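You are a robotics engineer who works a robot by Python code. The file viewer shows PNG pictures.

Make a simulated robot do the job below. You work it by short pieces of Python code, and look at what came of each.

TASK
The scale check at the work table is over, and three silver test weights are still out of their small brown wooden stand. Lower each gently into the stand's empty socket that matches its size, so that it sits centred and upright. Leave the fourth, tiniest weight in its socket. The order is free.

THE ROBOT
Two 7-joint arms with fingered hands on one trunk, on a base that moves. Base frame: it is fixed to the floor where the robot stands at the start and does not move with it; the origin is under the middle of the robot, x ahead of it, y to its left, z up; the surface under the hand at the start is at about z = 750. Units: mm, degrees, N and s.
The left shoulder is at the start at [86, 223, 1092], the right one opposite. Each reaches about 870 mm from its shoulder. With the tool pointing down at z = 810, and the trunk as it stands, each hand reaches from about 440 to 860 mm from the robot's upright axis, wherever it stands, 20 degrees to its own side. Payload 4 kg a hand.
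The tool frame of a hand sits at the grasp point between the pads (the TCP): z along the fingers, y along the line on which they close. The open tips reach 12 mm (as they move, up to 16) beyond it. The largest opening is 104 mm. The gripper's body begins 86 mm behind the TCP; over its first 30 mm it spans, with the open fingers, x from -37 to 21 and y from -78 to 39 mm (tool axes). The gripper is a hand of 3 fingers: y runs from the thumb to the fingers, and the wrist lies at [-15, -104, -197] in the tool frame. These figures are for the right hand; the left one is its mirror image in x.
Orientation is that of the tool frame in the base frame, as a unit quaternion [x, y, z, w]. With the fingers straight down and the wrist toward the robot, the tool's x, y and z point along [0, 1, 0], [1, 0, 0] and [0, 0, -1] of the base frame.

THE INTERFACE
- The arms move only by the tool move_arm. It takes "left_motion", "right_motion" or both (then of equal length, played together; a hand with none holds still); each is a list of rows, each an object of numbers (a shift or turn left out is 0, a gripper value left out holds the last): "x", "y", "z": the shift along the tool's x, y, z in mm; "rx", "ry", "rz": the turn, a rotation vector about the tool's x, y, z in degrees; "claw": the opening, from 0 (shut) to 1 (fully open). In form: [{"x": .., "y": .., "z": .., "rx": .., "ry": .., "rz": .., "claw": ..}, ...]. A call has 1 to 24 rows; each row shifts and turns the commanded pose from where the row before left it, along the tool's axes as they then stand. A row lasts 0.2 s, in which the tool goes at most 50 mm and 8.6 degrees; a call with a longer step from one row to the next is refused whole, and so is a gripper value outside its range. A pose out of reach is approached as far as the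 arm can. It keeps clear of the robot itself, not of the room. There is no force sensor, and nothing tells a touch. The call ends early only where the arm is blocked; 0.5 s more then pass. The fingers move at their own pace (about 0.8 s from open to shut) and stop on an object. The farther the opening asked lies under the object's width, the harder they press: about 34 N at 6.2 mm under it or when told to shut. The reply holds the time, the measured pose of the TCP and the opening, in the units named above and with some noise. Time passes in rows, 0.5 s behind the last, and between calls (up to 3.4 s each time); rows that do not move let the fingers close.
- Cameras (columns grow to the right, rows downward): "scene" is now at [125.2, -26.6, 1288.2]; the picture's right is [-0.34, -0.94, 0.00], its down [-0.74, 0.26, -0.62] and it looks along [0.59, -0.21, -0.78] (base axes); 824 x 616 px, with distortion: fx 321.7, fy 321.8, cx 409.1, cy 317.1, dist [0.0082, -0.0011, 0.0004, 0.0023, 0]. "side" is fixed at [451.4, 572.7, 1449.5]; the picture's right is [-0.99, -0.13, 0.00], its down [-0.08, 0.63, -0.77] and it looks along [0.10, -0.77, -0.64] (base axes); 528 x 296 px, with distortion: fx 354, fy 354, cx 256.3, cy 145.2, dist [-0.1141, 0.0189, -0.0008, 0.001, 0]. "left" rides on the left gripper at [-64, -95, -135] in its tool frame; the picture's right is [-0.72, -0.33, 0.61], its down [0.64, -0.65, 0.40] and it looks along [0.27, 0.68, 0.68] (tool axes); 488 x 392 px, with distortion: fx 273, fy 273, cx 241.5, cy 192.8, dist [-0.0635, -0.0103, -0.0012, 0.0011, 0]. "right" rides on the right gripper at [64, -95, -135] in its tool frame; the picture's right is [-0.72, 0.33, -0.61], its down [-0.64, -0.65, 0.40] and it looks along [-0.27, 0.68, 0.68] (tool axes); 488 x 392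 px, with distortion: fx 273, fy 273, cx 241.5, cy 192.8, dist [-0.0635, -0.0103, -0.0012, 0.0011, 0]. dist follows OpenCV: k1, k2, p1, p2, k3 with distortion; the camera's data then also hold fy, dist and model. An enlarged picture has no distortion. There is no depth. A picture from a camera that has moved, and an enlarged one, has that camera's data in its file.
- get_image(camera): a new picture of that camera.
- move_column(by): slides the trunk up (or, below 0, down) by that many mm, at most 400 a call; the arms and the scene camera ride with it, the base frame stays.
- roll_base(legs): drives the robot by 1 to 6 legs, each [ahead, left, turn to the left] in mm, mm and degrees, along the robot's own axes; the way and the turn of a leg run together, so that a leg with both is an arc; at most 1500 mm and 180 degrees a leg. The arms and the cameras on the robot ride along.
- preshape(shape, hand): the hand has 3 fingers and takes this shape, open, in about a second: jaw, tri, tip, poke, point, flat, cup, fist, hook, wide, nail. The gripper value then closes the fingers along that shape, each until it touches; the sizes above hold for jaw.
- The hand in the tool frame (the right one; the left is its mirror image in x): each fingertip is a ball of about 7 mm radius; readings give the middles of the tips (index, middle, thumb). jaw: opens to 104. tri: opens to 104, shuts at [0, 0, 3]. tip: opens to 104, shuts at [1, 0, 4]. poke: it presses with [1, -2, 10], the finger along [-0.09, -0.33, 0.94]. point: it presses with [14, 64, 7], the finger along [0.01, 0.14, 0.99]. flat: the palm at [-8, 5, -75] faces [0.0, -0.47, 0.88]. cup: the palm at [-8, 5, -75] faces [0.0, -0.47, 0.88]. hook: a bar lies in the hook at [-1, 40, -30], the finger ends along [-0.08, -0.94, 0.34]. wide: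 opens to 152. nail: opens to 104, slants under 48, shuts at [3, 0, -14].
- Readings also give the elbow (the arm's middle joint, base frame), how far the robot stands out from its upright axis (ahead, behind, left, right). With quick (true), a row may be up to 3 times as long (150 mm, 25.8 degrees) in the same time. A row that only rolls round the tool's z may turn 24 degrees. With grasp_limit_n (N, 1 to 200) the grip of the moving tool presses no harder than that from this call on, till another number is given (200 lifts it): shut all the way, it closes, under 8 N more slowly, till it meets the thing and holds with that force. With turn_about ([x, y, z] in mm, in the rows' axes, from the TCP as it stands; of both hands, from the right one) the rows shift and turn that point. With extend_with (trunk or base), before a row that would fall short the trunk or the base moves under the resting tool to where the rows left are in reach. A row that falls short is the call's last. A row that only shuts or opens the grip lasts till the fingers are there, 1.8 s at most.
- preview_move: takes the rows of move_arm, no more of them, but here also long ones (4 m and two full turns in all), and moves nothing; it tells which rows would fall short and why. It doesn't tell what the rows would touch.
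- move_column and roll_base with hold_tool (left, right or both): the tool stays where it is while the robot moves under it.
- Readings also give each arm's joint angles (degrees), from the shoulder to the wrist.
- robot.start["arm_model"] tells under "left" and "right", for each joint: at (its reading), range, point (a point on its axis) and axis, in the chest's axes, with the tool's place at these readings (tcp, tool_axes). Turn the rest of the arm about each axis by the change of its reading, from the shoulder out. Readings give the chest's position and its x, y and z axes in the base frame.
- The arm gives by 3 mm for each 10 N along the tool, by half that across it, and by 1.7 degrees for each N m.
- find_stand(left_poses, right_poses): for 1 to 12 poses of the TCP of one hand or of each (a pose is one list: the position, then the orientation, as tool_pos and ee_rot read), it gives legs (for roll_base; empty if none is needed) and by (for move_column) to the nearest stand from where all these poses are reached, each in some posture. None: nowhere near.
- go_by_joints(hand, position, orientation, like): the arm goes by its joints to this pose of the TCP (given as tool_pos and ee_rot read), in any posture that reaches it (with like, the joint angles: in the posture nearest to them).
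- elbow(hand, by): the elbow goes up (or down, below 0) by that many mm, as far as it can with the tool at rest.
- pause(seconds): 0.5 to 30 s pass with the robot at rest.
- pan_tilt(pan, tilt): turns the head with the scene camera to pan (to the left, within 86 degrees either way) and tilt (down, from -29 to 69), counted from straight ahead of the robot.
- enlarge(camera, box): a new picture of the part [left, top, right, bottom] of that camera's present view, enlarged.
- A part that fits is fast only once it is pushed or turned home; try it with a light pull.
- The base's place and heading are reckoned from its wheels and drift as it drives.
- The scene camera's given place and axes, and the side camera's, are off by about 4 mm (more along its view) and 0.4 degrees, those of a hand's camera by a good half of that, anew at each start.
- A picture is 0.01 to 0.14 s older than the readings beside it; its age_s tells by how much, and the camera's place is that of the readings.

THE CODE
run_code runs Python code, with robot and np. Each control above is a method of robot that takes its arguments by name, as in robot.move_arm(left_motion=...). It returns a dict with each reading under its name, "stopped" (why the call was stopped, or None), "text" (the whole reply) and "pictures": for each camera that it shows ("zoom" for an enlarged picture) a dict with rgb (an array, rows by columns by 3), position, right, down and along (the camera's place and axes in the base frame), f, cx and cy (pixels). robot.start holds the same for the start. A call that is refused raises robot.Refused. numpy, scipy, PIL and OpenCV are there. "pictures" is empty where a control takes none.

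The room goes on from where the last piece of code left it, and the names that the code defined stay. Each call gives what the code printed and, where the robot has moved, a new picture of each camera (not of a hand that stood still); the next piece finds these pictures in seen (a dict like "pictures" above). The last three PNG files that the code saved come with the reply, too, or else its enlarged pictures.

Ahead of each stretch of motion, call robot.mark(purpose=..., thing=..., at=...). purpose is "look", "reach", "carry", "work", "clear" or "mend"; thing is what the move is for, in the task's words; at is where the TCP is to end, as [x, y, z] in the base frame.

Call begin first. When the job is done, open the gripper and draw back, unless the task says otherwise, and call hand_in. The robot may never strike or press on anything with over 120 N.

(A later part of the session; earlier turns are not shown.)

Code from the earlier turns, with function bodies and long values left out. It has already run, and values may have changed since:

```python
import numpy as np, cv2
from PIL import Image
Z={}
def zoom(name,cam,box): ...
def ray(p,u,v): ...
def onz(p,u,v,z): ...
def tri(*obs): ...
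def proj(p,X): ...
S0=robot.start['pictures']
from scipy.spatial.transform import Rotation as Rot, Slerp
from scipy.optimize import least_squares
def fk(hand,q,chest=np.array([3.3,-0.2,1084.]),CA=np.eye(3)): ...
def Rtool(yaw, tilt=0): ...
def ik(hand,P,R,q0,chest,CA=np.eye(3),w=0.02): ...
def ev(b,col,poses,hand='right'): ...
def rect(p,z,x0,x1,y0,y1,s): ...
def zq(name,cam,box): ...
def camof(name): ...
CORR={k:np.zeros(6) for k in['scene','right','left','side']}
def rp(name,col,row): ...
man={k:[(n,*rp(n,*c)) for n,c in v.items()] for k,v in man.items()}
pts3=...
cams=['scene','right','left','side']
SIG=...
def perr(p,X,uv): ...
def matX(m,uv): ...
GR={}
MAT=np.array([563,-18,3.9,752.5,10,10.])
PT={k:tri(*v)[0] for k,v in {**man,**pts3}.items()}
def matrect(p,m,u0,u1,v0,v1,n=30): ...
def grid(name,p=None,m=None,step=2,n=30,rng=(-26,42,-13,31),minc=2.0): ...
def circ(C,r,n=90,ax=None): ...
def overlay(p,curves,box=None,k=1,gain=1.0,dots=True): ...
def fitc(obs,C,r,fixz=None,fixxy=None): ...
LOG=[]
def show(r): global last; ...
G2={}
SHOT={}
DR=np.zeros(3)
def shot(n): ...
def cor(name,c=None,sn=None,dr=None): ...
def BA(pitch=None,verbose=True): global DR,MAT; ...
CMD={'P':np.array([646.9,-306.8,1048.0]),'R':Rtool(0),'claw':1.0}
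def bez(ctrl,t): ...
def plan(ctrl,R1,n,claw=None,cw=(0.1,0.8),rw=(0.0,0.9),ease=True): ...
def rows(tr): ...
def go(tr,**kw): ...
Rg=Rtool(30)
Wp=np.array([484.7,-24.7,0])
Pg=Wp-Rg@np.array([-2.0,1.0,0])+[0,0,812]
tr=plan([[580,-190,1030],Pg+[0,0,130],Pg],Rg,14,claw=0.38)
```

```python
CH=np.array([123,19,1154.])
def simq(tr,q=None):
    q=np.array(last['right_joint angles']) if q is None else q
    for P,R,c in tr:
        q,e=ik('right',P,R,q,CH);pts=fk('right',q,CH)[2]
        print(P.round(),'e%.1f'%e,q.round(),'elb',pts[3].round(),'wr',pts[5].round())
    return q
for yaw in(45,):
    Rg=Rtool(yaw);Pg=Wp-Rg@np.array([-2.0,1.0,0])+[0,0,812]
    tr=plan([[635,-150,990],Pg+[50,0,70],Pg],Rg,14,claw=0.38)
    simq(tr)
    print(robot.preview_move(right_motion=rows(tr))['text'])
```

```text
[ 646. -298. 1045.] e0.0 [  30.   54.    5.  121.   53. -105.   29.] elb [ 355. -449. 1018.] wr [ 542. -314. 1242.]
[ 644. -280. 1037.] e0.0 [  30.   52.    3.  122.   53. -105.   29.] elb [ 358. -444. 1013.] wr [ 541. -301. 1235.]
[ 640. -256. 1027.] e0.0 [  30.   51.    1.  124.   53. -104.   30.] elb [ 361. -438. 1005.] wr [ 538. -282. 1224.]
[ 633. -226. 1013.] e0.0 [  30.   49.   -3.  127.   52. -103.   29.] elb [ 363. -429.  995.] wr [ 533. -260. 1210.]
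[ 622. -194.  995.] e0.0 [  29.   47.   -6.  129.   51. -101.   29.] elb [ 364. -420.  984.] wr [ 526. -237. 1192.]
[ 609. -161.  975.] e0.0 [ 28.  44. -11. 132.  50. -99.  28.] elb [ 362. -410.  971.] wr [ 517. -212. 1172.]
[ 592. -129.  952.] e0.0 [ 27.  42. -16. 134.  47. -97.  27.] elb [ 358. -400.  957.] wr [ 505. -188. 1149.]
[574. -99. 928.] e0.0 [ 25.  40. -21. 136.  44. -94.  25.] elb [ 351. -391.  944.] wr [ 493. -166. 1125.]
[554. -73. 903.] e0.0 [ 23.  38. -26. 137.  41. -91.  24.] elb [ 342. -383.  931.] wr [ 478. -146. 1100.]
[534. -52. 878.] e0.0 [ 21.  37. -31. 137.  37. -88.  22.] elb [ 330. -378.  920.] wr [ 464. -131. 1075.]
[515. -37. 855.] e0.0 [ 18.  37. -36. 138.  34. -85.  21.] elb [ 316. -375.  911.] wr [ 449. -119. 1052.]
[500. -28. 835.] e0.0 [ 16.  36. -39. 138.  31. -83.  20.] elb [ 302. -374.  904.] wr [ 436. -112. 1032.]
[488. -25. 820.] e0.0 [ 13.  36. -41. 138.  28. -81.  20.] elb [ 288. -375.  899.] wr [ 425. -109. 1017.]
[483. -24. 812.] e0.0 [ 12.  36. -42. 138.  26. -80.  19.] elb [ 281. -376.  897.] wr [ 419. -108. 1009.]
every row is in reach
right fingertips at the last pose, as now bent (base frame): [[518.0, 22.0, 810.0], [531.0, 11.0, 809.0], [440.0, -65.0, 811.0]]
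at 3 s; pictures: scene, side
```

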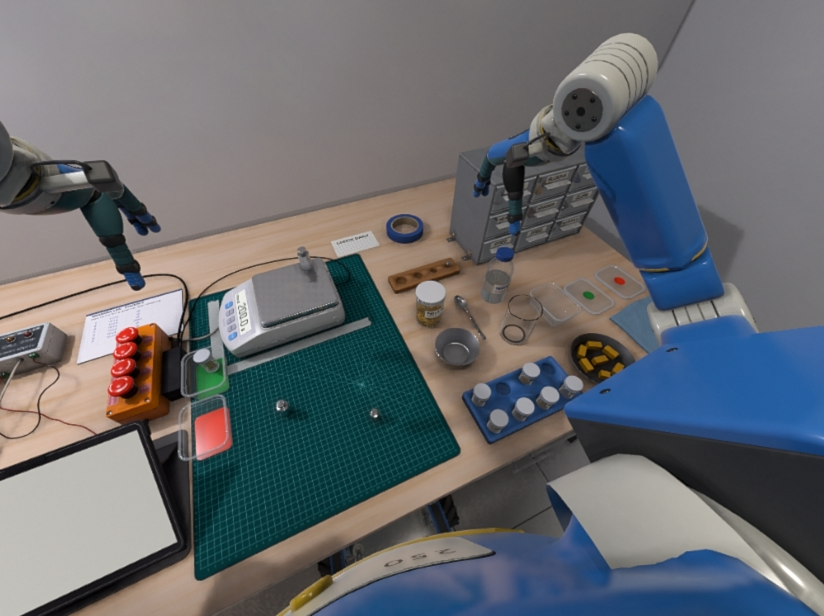

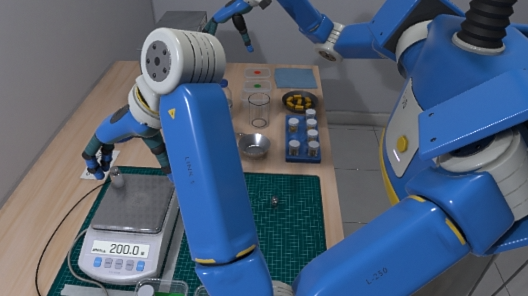

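```python
robot.mark(purpose='reach',thing='small test weight',at=[483,-24,775])
tr=plan([[635,-150,990],Pg+[50,0,70],Pg],Rg,14,claw=0.33)
r=go(tr)
```

```text
stopped None
clock 7.2
right_tool_pos [482.9, -22.0, 811.7]
right_ee_rot [0.385, 0.923, 0.001, 0.002]
right_opening 33.4
right_fingertips [[5.1, 24.0, 3.8], [-11.2, 23.0, 3.4], [-0.1, -24.0, 2.8]]
right_joint angles [15.1, 39.1, -45.6, 138.7, 25.8, -78.6, 23.9]
right_elbow [298.7, -386.0, 909.7]
robot x, y, heading [116.9, 20.4, -0.0]
chest position [123.5, 18.6, 1154.0]
cmd [482.58 -23.99 812.  ]
at 7 s; pictures: scene, right, side
```

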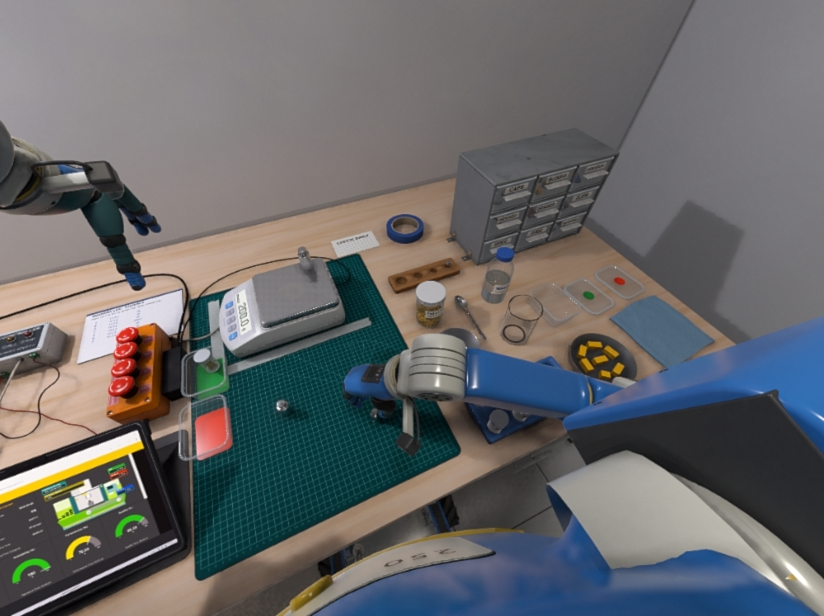

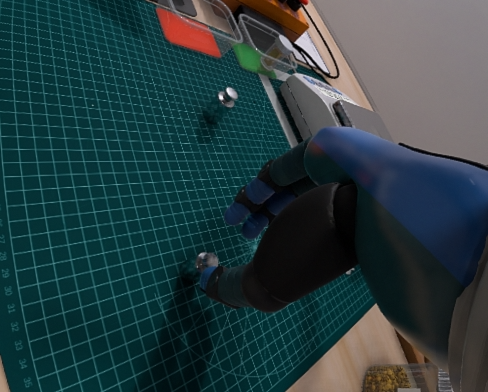

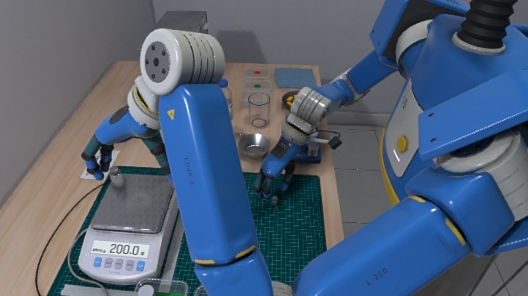

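```python
Z['r3_full']=seen['right']
zq('r3_m1','right',[0,0,260,210]);zq('r3_m2','right',[0,180,260,392])
for n in['r3_m1','r3_m2']: GR[n]=grid(n,step=2)
zoom('r3_tip','right',[170,195,290,310]);zoom('d3_tip','side',[235,165,315,212]);zoom('s3_tip','scene',[335,375,415,435])
for n in ['r3_tip','d3_tip']:
    im=np.clip((Z[n]['rgb']/255.)**0.7*255,0,255).astype('u1');Image.fromarray(cv2.resize(im,None,fx=2,fy=2,interpolation=cv2.INTER_CUBIC)).save(n+'.png')
```

```text
r3_m1 115 mean [ 0.87 -0.19] sd [0.33 0.29] max [1.7  0.75]
r3_m2 39 mean [ 0.49 -0.85] sd [0.17 0.29] max [0.9  1.54]
r3_tip (392, 488, 3) {'position': array([370.6, -43.2, 948.3]), 'right': array([ 0.7362, -0.2819,  0.6152]), 'down': array([-0.012 , -0.9144, -0.4045]), 'along': array([ 0.6767,  0.2905, -0.6766]), 'f': 910.6, 'cx': 283.6, 'cy': -7.3, 'age_s': 0.025}
d3_tip (296, 528, 3) {'position': array([ 451.4,  572.7, 1449.5]), 'right': array([-0.9911, -0.1334,  0.    ]), 'down': array([-0.0848,  0.6299, -0.7721]), 'along': array([ 0.103 , -0.7652, -0.6356]), 'f': 2206.9, 'cx': 146.4, 'cy': -123.6, 'age_s': 0.021}
s3_tip (613, 824, 3) {'position': array([ 245.7,   -6.2, 1358.6]), 'right': array([-3.381e-01, -9.411e-01,  9.000e-04]), 'down': array([-0.7359,  0.2638, -0.6236]), 'along': array([ 0.5866, -0.2115, -0.7817]), 'f': 3292.8, 'cx': 761.5, 'cy': -592.2, 'age_s': 0.032}
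at 7 s; pictures: s3_tip.png, r3_tip.png, d3_tip.png
```

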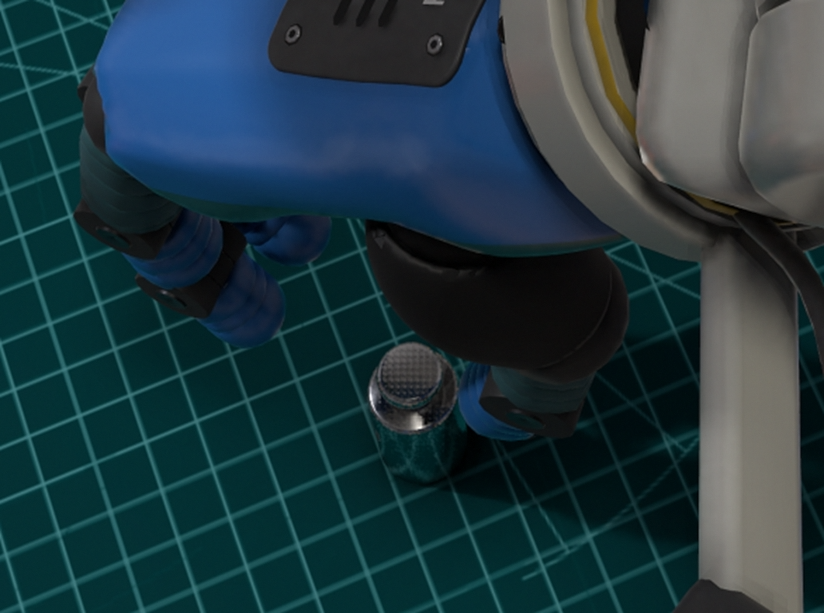

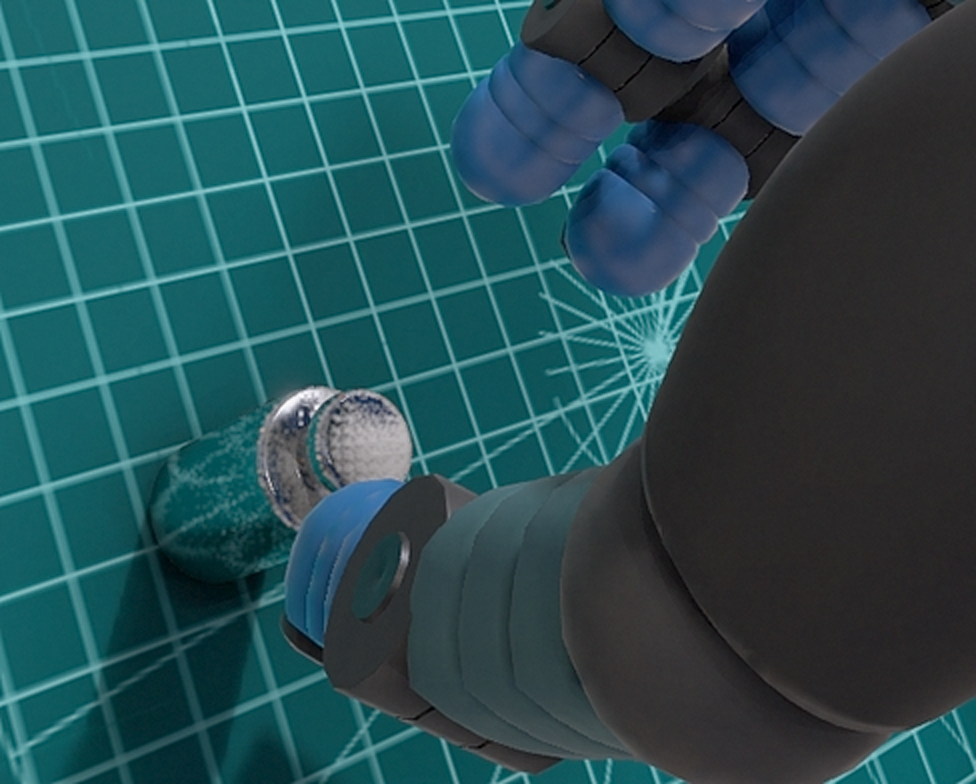

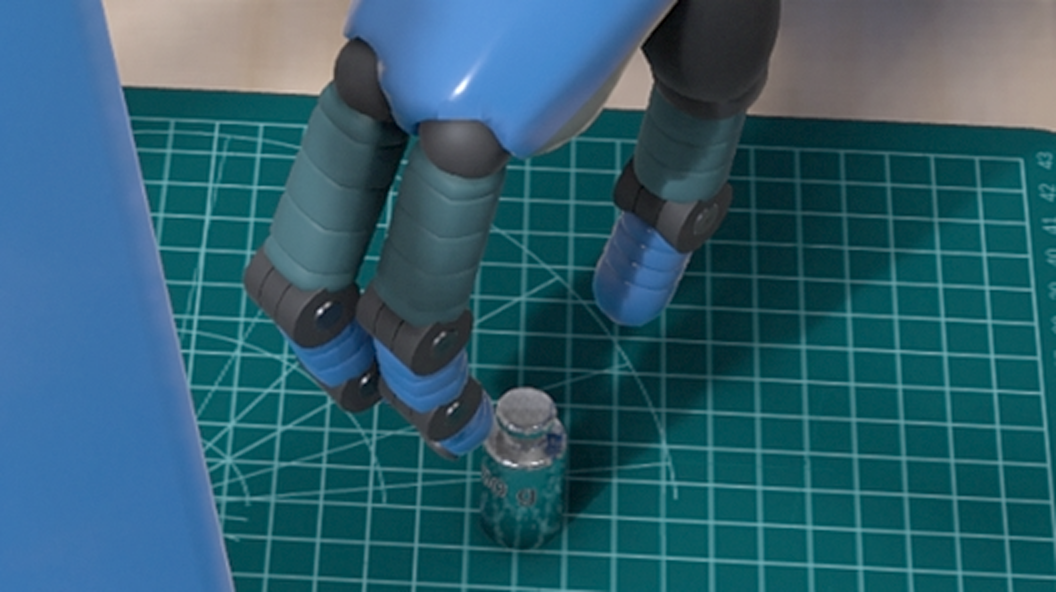

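```python
zq('s3_m1','scene',[190,340,465,580]);zq('s3_m2','scene',[310,250,430,370])
for n in['s3_m1','s3_m2']: GR[n]=grid(n,step=3)
BA(pitch=0.001)
def h(a): return (a+.5)/2-.5
def tric(*obs): return tri(*[(cor(n),u,v) for n,u,v in obs])
print('index',tric(('r3_tip',h(511),h(147)),('d3_tip',h(457),h(420)),('s3_tip',245,308)))
print('middle',tric(('r3_tip',h(629),h(233)),('s3_tip',291,224)))
print('thumb',tric(('d3_tip',h(631),h(289)),('s3_tip',500,398)))
print('knob',tric(('r3_tip',h(368),h(442)),('d3_tip',h(526),h(408)),('s3_tip',410,369)))
# nominal mount
Am=np.array([[-0.72,0.33,-0.61],[-0.64,-0.65,0.40],[-0.27,0.68,0.68]]).T
def camA(p): 
    A=np.stack([p['right'],p['down'],p['along']],1);U,_,Vt=np.linalg.svd(A);return U@Vt
prs=[(robot.start,S0['right']),(LOG[1],Z['r2_stand']),(LOG[2],Z['r3_tip'])]
for rr,p in prs:
    R=Rot.from_quat(rr['right_ee_rot']).as_matrix()
    print((R.T@(p['position']-rr['right_tool_pos'])).round(1),(R.T@camA(p)).T.round(4).tolist())
R=Rot.from_quat(last['right_ee_rot']).as_matrix()
print(np.array(last['right_tool_pos'])+np.array(last['right_fingertips'])@R.T)
```

```text
s3_m1 88 mean [-0.03  0.02] sd [0.06 0.03] max [0.17 0.11]
s3_m2 26 mean [-0.1  -0.09] sd [0.03 0.02] max [0.17 0.16]
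scene [-0.36 -3.75 -3.58 -0.43 -0.   -0.15] +- [1.01 1.31 1.46 0.02 0.07 0.08]
right [ 1.94 -1.03  0.38 -0.04 -0.07  0.07] +- [1.35 1.1  1.38 0.07 0.06 0.08]
left [ 1.56  1.64  0.89  0.12  0.3  -0.13] +- [1.34 1.37 1.48 0.08 0.07 0.09]
side [-0.93  2.32 -0.29  0.01 -0.03 -0.19] +- [1.67 1.56 1.38 0.02 0.08 0.07]
mat [566.316 -20.737   4.194 752.994   9.999  10.001] [1.01 1.09 0.1  1.68 0.   0.  ] dr [-0.68 -0.67  0.05] cost 243.3012250324004 2923
{'l': [-0.33, 0.08, -0.47, -0.02, 0.02, 0.03], 'l2': [0.63, 0.07, 0.55, 0.04, 0.01, -0.06], 'r': [0.1, 0.09, 0.1, 0.01, 0.01, -0.05], 'r2': [0.53, -0.3, -0.47, -0.04, 0.0, 0.13], 's': [0.03, -0.07, -0.05, -0.0, 0.0, 0.0], 's2': [-0.02, 0.02, -0.03, -0.0, -0.0, -0.0], 'r3': [-0.41, 0.07, 0.33, 0.02, -0.02, -0.01], 's3': [-0.02, 0.02, 0.06, 0.0, 0.0, -0.0]}
{'big': [864.4, 29.7, 885.7], 'mid': [554.9, 135.5, 794.3], 'small': [485.4, -24.9, 786.3], 'k1': [809.0, -187.8, 765.7], 'k2': [812.4, -235.7, 765.2], 'k3': [815.8, -281.5, 766.1], 'tiny': [818.7, -323.0, 781.6]}
index (array([ 4.971e+02, -3.000e-01,  8.082e+02]), [0.4, 0.3, 0.1])
middle (array([509. , -11.8, 809.7]), [0.0, 0.0])
thumb (array([466.1, -37.9, 809.5]), [0.3, 0.3])
knob (array([485.4, -24.9, 786.6]), [0.3, 0.4, 0.4])
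[  65.9  -94.9 -135.7] [[-0.7191, 0.3256, -0.6139], [-0.6404, -0.6535, 0.4036], [-0.2697, 0.6833, 0.6784]]
[  64.4  -95.  -134.1] [[-0.7184, 0.3273, -0.6138], [-0.6418, -0.6522, 0.4033], [-0.2683, 0.6837, 0.6786]]
[  63.5  -94.3 -137.1] [[-0.7201, 0.3269, -0.6121], [-0.6402, -0.6533, 0.4042], [-0.2677, 0.6829, 0.6797]]
[[496.38288072  -1.48848913 807.96638924]
 [507.139006   -13.77500317 808.41062081]
 [465.92861815 -38.95648652 808.81906907]]
at 7 s; pictures: 055_zoom.png, 056_zoom.png
```

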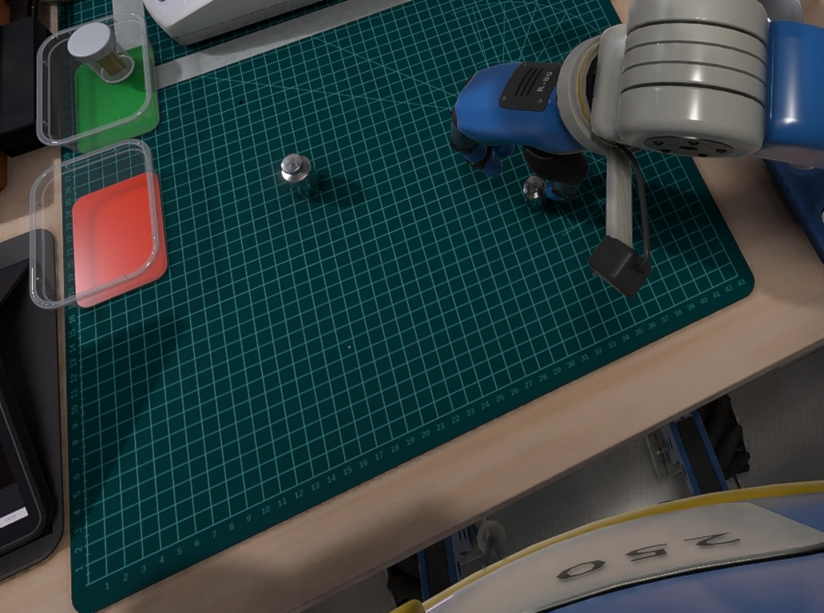

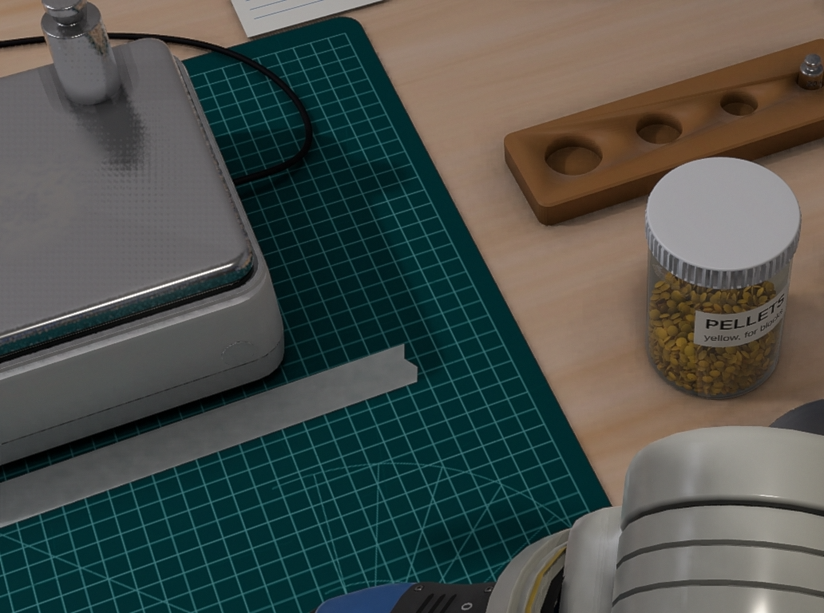

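```python
P1=CMD['P']+[-1.0,-2.7,-36.7]
tr=plan([CMD['P']+[-1,-2.7,-10],P1],Rg,5,claw=0.25,cw=(0.2,1.0))
r=go(tr)
Z['r4_full']=seen['right'] if False else r['pictures'].get('right')
zq('r4_m1','right',[0,0,260,210]);zq('r4_m2','right',[0,180,260,392])
def big(n,k=2,g=0.7):
    im=np.clip((Z[n]['rgb']/255.)**g*255,0,255).astype('u1');Image.fromarray(cv2.resize(im,None,fx=k,fy=k,interpolation=cv2.INTER_CUBIC)).save(n+'.png')
zq('r4_tip','right',[185,200,275,290]);zq('d4_tip','side',[240,175,310,215]);zq('s4_tip','scene',[350,390,405,435])
big('r4_tip');big('d4_tip');big('s4_tip',1)
```

```text
stopped None
clock 8.7
right_tool_pos [481.4, -26.1, 777.1]
right_ee_rot [0.385, 0.923, 0.001, 0.002]
right_opening 25.6
right_fingertips [[6.2, 20.1, 4.8], [-11.1, 20.5, 4.5], [0.7, -20.7, 3.4]]
right_joint angles [11.6, 40.0, -47.6, 134.9, 22.7, -72.1, 22.0]
right_elbow [276.0, -388.9, 905.9]
robot x, y, heading [117.0, 20.4, -0.0]
chest position [123.5, 18.6, 1154.0]
cmd [481.58 -26.69 775.3 ]
at 9 s; pictures: scene, right, side, r4_tip.png, d4_tip.png, s4_tip.png
```

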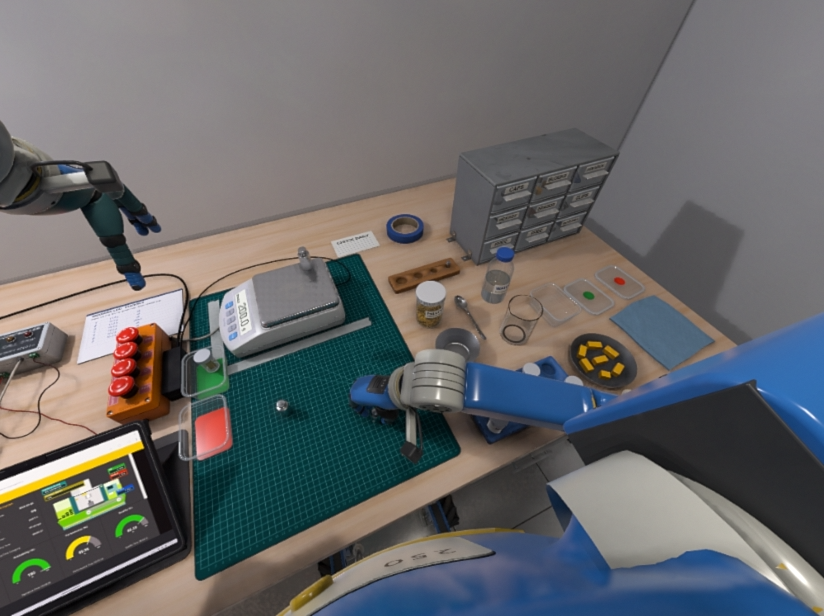

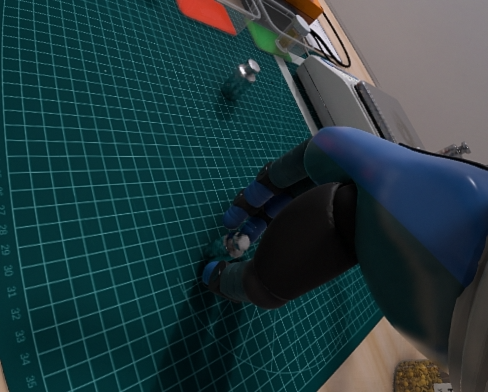

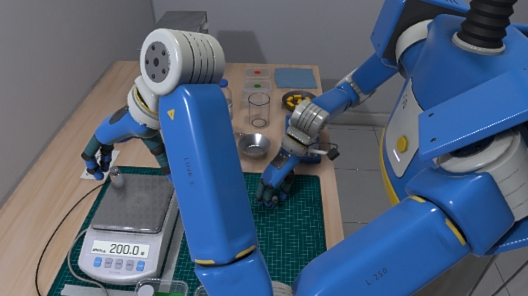

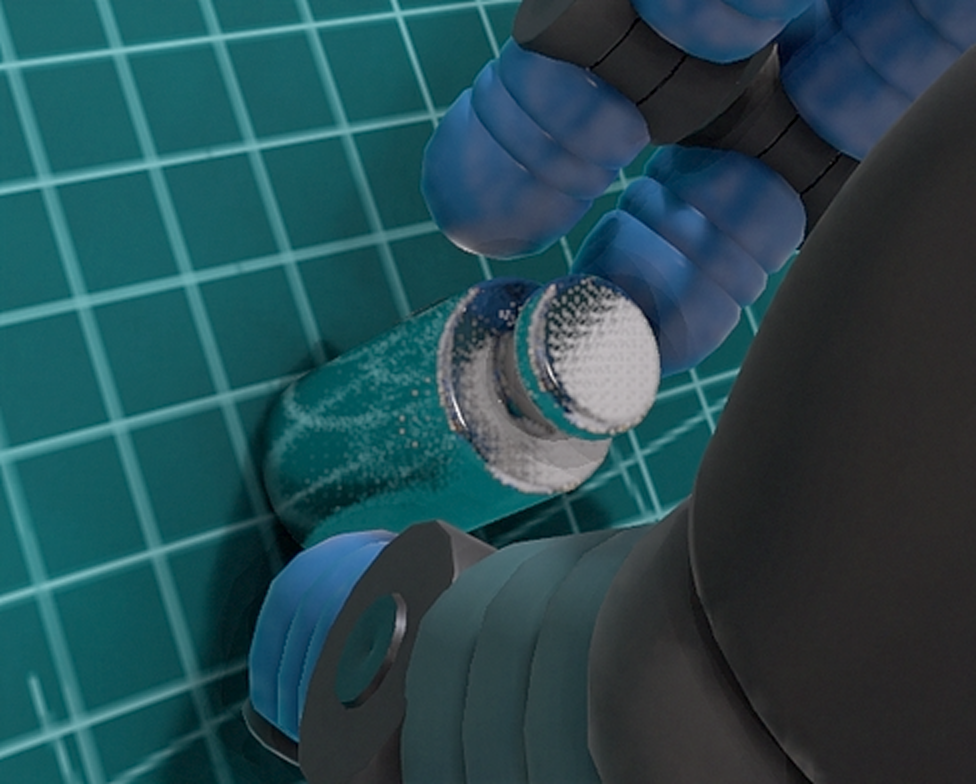

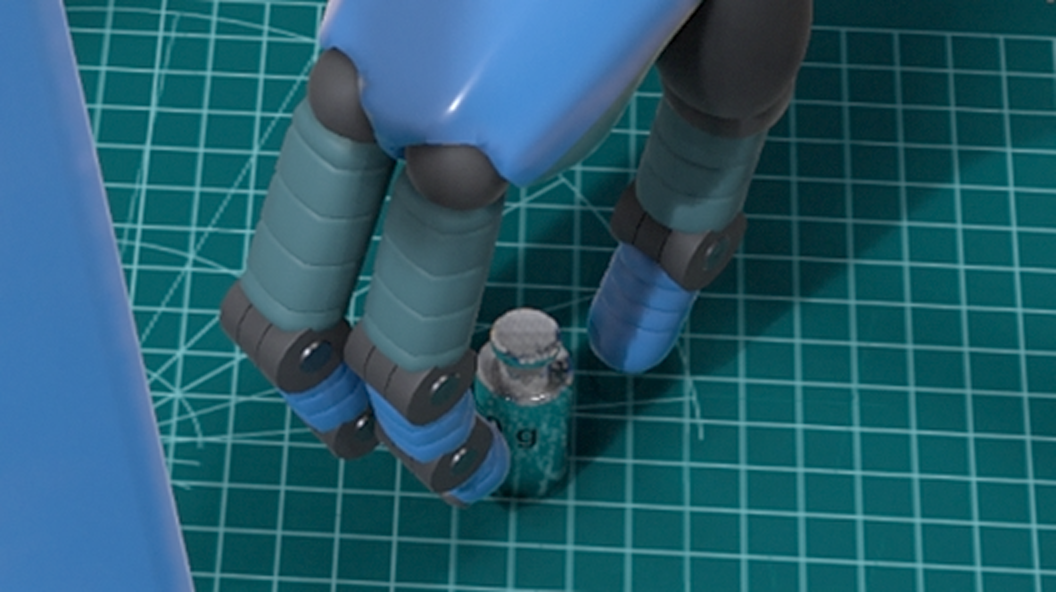

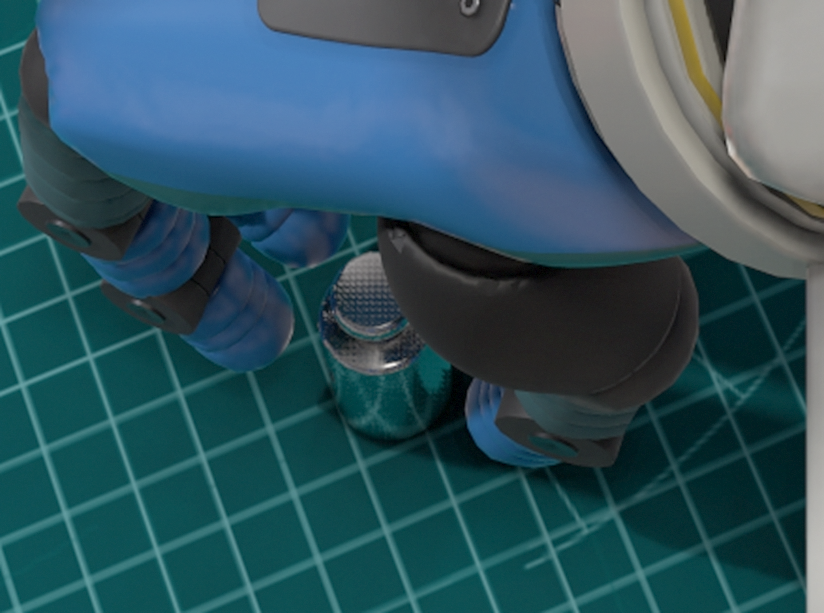

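```python
def refine(names,extra=None,sig=(.8,.8,.8,.1,.1,.1)):
    # pose of one shot against the mat (and known points)
    sh=shot(names[0]) if names else shot(extra[0][0])
    for it in range(2):
        G={n:grid(n) for n in names};G={n:g for n,g in G.items() if len(g[0])}
        def f(x):
            o=[x/np.array(sig)]
            for n,(uv,px) in G.items(): o.append(perr(cor(n,sn=x),matX(MAT,uv),px)/0.15)
            for n,X,uv,s in (extra or []): o.append(perr(cor(n,sn=x),X,np.array(uv))/s)
            return np.concatenate(o)
        s=least_squares(f,SHOT.get(sh,np.zeros(6)),loss='soft_l1');SHOT[sh]=s.x
    print(sh,s.x.round(2),'+-',np.sqrt(np.diag(np.linalg.inv(s.jac.T@s.jac))).round(2))
    return G
GR.update(refine(['r4_m1','r4_m2']))
zq('s4_m1','scene',[190,340,465,580]);zq('s4_m2','scene',[310,250,430,370]);refine(['s4_m1','s4_m2'])
print(cor('r3_tip')['position'],cor('r4_tip')['position'],cor('r4_tip')['position']-cor('r3_tip')['position'])
I=tric(('r4_tip',h(502),h(178)),('d4_tip',h(470),h(461)),('s4_tip',246,325));M=tric(('r4_tip',h(655),h(292)),('s4_tip',300,220));T=tric(('d4_tip',h(631),h(331)),('s4_tip',513,420))
K=tric(('r4_tip',h(602),h(352)),('d4_tip',h(526),h(330)))
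print(I,M,T,K)
for x in (I,M,T): print(Rg.T@(x[0]-np.array([485.4,-24.9,753])))
```

```text
r4_m1 102 mean [0.97 1.84] sd [0.32 0.42] max [1.89 2.7 ]
r4_m2 25 mean [0.82 0.93] sd [0.13 0.22] max [1.08 1.26]
r4_m1 96 mean [0.   0.01] sd [0.06 0.03] max [0.12 0.08]
r4_m2 24 mean [0.   0.03] sd [0.05 0.06] max [0.18 0.11]
r4 [-0.59  0.89 -0.06 -0.08  0.02  0.03] +- [0.07 0.07 0.06 0.01 0.02 0.01]
s4_m1 206 mean [-0.   -0.06] sd [0.07 0.04] max [0.16 0.17]
s4_m2 65 mean [-0.08 -0.16] sd [0.05 0.04] max [0.22 0.36]
s4_m1 206 mean [0.01 0.02] sd [0.07 0.04] max [0.19 0.21]
s4_m2 65 mean [-0.06 -0.07] sd [0.05 0.05] max [0.19 0.26]
s4 [-0.14 -0.    0.   -0.    0.   -0.  ] +- [0.18 0.14 0.06 0.01 0.01 0.01]
[372.2134252  -42.53856267 949.14635904] [371.30265675 -46.55757252 912.86740437] [ -0.91076844  -4.01900985 -36.27895467]
(array([492.6,  -7.3, 772.5]), [0.6, 0.4, 0.4]) (array([503.4, -18.8, 775.3]), [0.3, 0.3]) (array([467.2, -38.6, 773.7]), [0.6, 0.6]) (array([485.3, -24.9, 786.9]), [0.2, 0.2])
[  7.35391052  17.53624817 -19.5       ]
[ -8.4145707   17.04127343 -22.3       ]
[  3.18198052 -22.55670632 -20.7       ]
at 9 s; pictures: 064_zoom.png, 065_zoom.png
```

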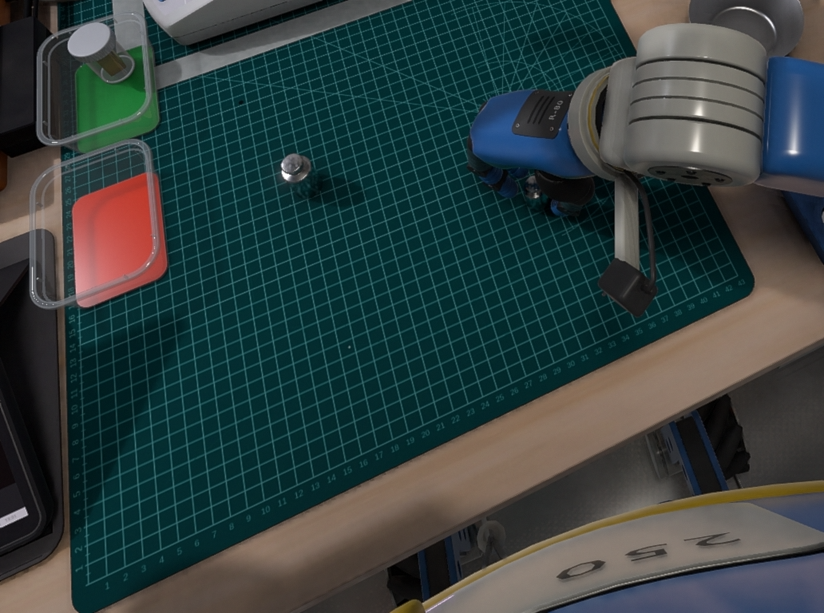

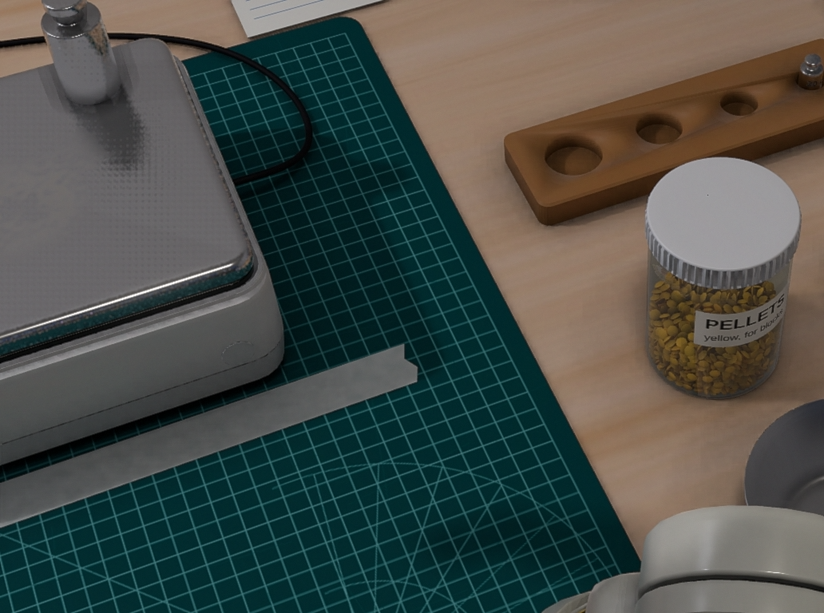

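```python
P1=CMD['P']+Rg@np.array([0.4,1.4,0.4])
tr=[(P1,Rg,0.22),(P1,Rg,0.18),(P1,Rg,0.0)]
r=go(tr,grasp_limit_n=6)
zq('r5_m1','right',[0,0,260,210]);zq('r5_m2','right',[0,180,260,392])
GR.update(refine(['r5_m1','r5_m2']))
zq('r5_tip','right',[185,200,275,290]);zq('d5_tip','side',[240,175,310,215]);zq('s5_tip','scene',[350,390,405,435])
def wcurves(B,dim,ax=(0,0,1.)):
    ax=np.array(ax,float);r,hs,rk,ht=dim
    return [circ(B,r,ax=ax,n=50),circ(B+ax*hs,r,ax=ax,n=50),circ(B+ax*ht,rk,ax=ax,n=40)]
DIM={'small':(8.25,24.4,5.6,33.4),'mid':(10.4,31.2,7.25,41.5),'big':(13.1,39.8,9.2,52.4)}
B0=np.array([485.4,-24.9,753])
for n,k in(('r5_tip',2),('d5_tip',2),('s5_tip',1)):
    Image.fromarray(overlay(n,wcurves(B0,DIM['small']),k=k,gain=1.5)).save(n+'.png')
```

```text
stopped None
clock 10.6
right_tool_pos [483.0, -25.6, 776.2]
right_ee_rot [0.385, 0.923, 0.001, 0.002]
right_opening 16.8
right_fingertips [[6.2, 14.9, 3.1], [-10.2, 15.8, 2.5], [0.0, -13.4, 1.7]]
right_joint angles [11.7, 39.9, -47.6, 134.7, 22.7, -72.1, 22.0]
right_elbow [276.0, -388.9, 905.9]
robot x, y, heading [117.0, 20.4, -0.0]
chest position [123.4, 18.6, 1154.0]
cmd [482.29 -25.42 774.9 ]
r5_m1 90 mean [-1.41  0.97] sd [0.08 0.07] max [1.56 1.07]
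r5_m2 25 mean [-1.42  1.19] sd [0.07 0.03] max [1.62 1.3 ]
r5_m1 94 mean [-0.01 -0.01] sd [0.06 0.03] max [0.13 0.11]
r5_m2 26 mean [-0.    0.01] sd [0.06 0.07] max [0.19 0.13]
r5 [ 1.66  0.84  0.52 -0.01 -0.06 -0.  ] +- [0.08 0.07 0.06 0.01 0.02 0.01]
at 11 s; pictures: scene, right, side, r5_tip.png, d5_tip.png, s5_tip.png
```

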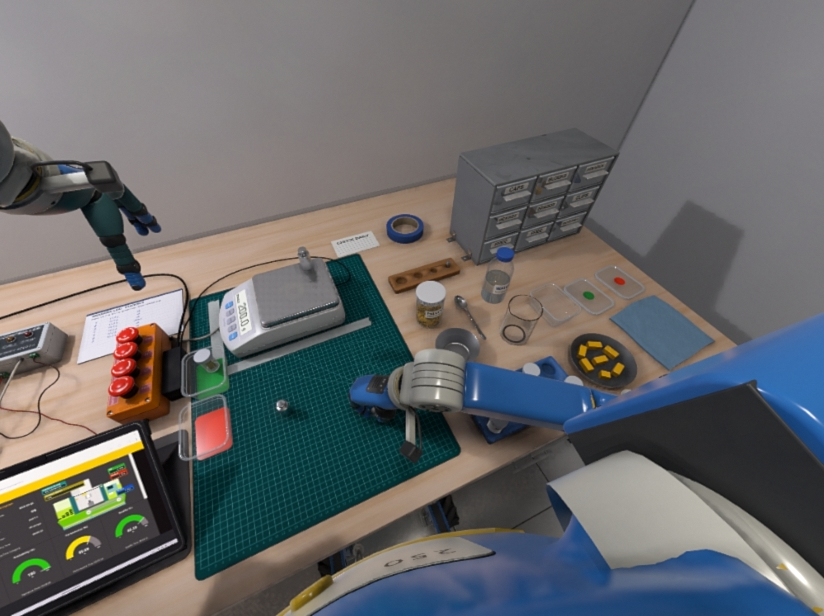

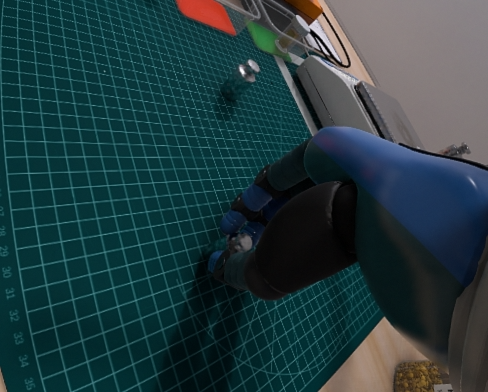

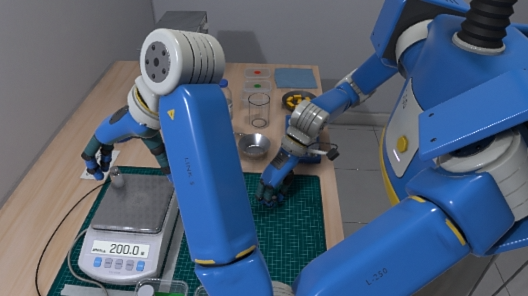

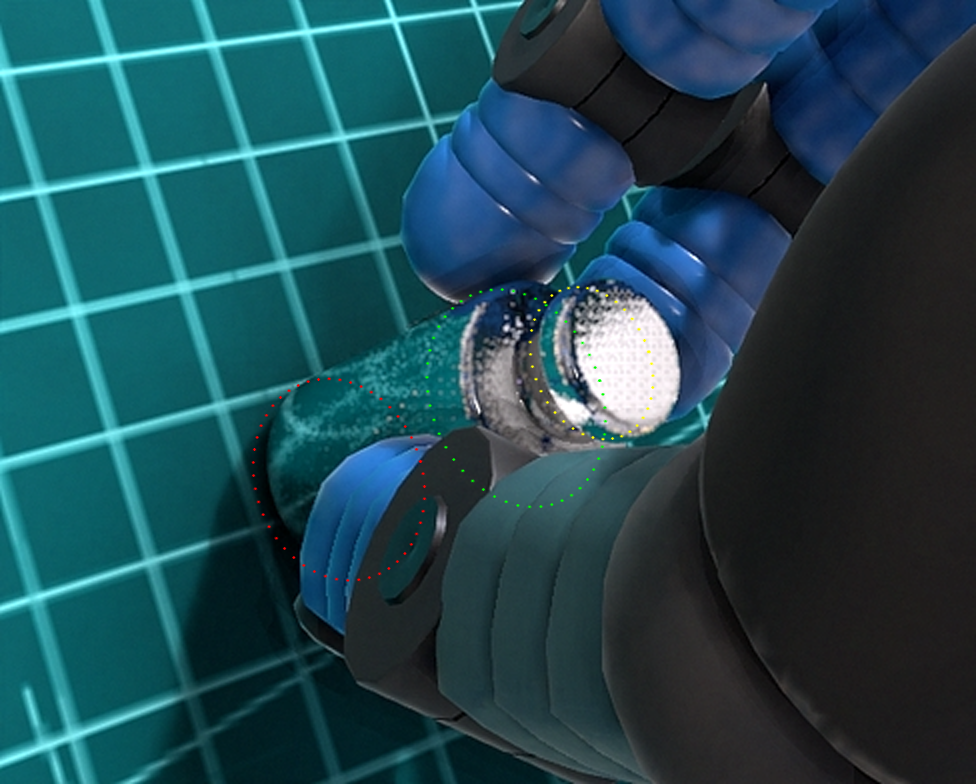

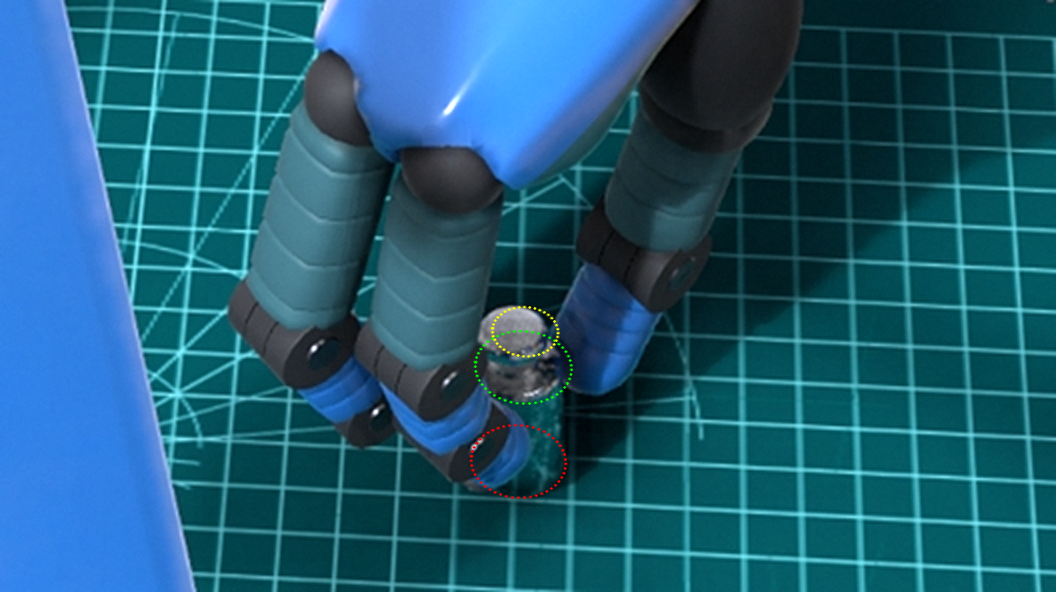

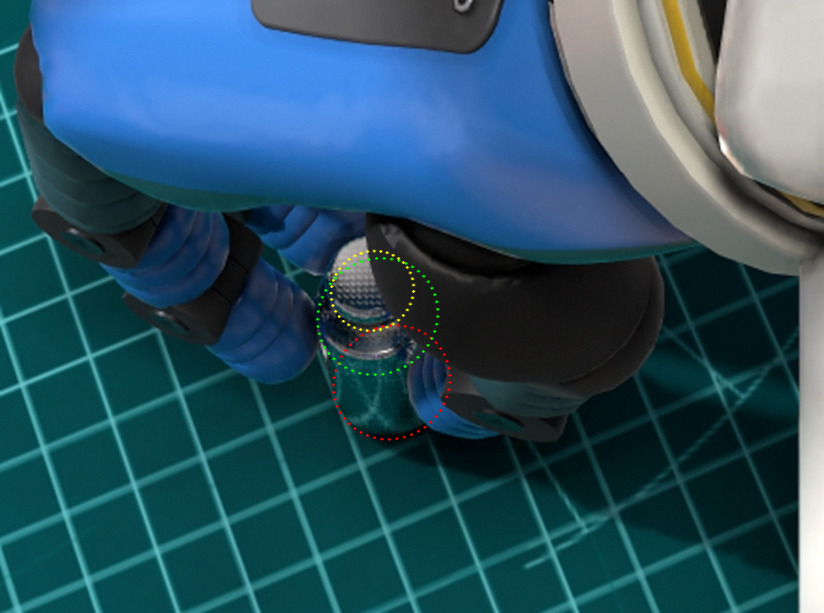

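```python
zq('s5_m1','scene',[190,340,465,580]);zq('s5_m2','scene',[310,250,430,370]);refine(['s5_m1','s5_m2'])
def crop(n,box,k,g=0.6,grid_=20,name=None):
    x0,y0,x1,y1=box
    im=np.clip((Z[n]['rgb'][y0:y1,x0:x1]/255.)**g*255,0,255).astype('u1');im=cv2.resize(im,None,fx=k,fy=k,interpolation=cv2.INTER_CUBIC)
    Image.fromarray(im).save(name or n+'c.png');return im
crop('r4_tip',(120,120,350,290),4);crop('r5_tip',(120,120,350,290),4);crop('d5_tip',(215,140,305,260),7)
```

```text
s5_m1 207 mean [ 0.01 -0.03] sd [0.06 0.04] max [0.16 0.15]
s5_m2 65 mean [-0.06 -0.13] sd [0.05 0.04] max [0.22 0.32]
s5_m1 207 mean [0.01 0.02] sd [0.07 0.04] max [0.17 0.19]
s5_m2 65 mean [-0.06 -0.07] sd [0.05 0.05] max [0.21 0.25]
s5 [-0.09 -0.02 -0.01 -0.    0.   -0.01] +- [0.18 0.14 0.06 0.01 0.01 0.01]
at 11 s; pictures: r4_tipc.png, r5_tipc.png, d5_tipc.png
```

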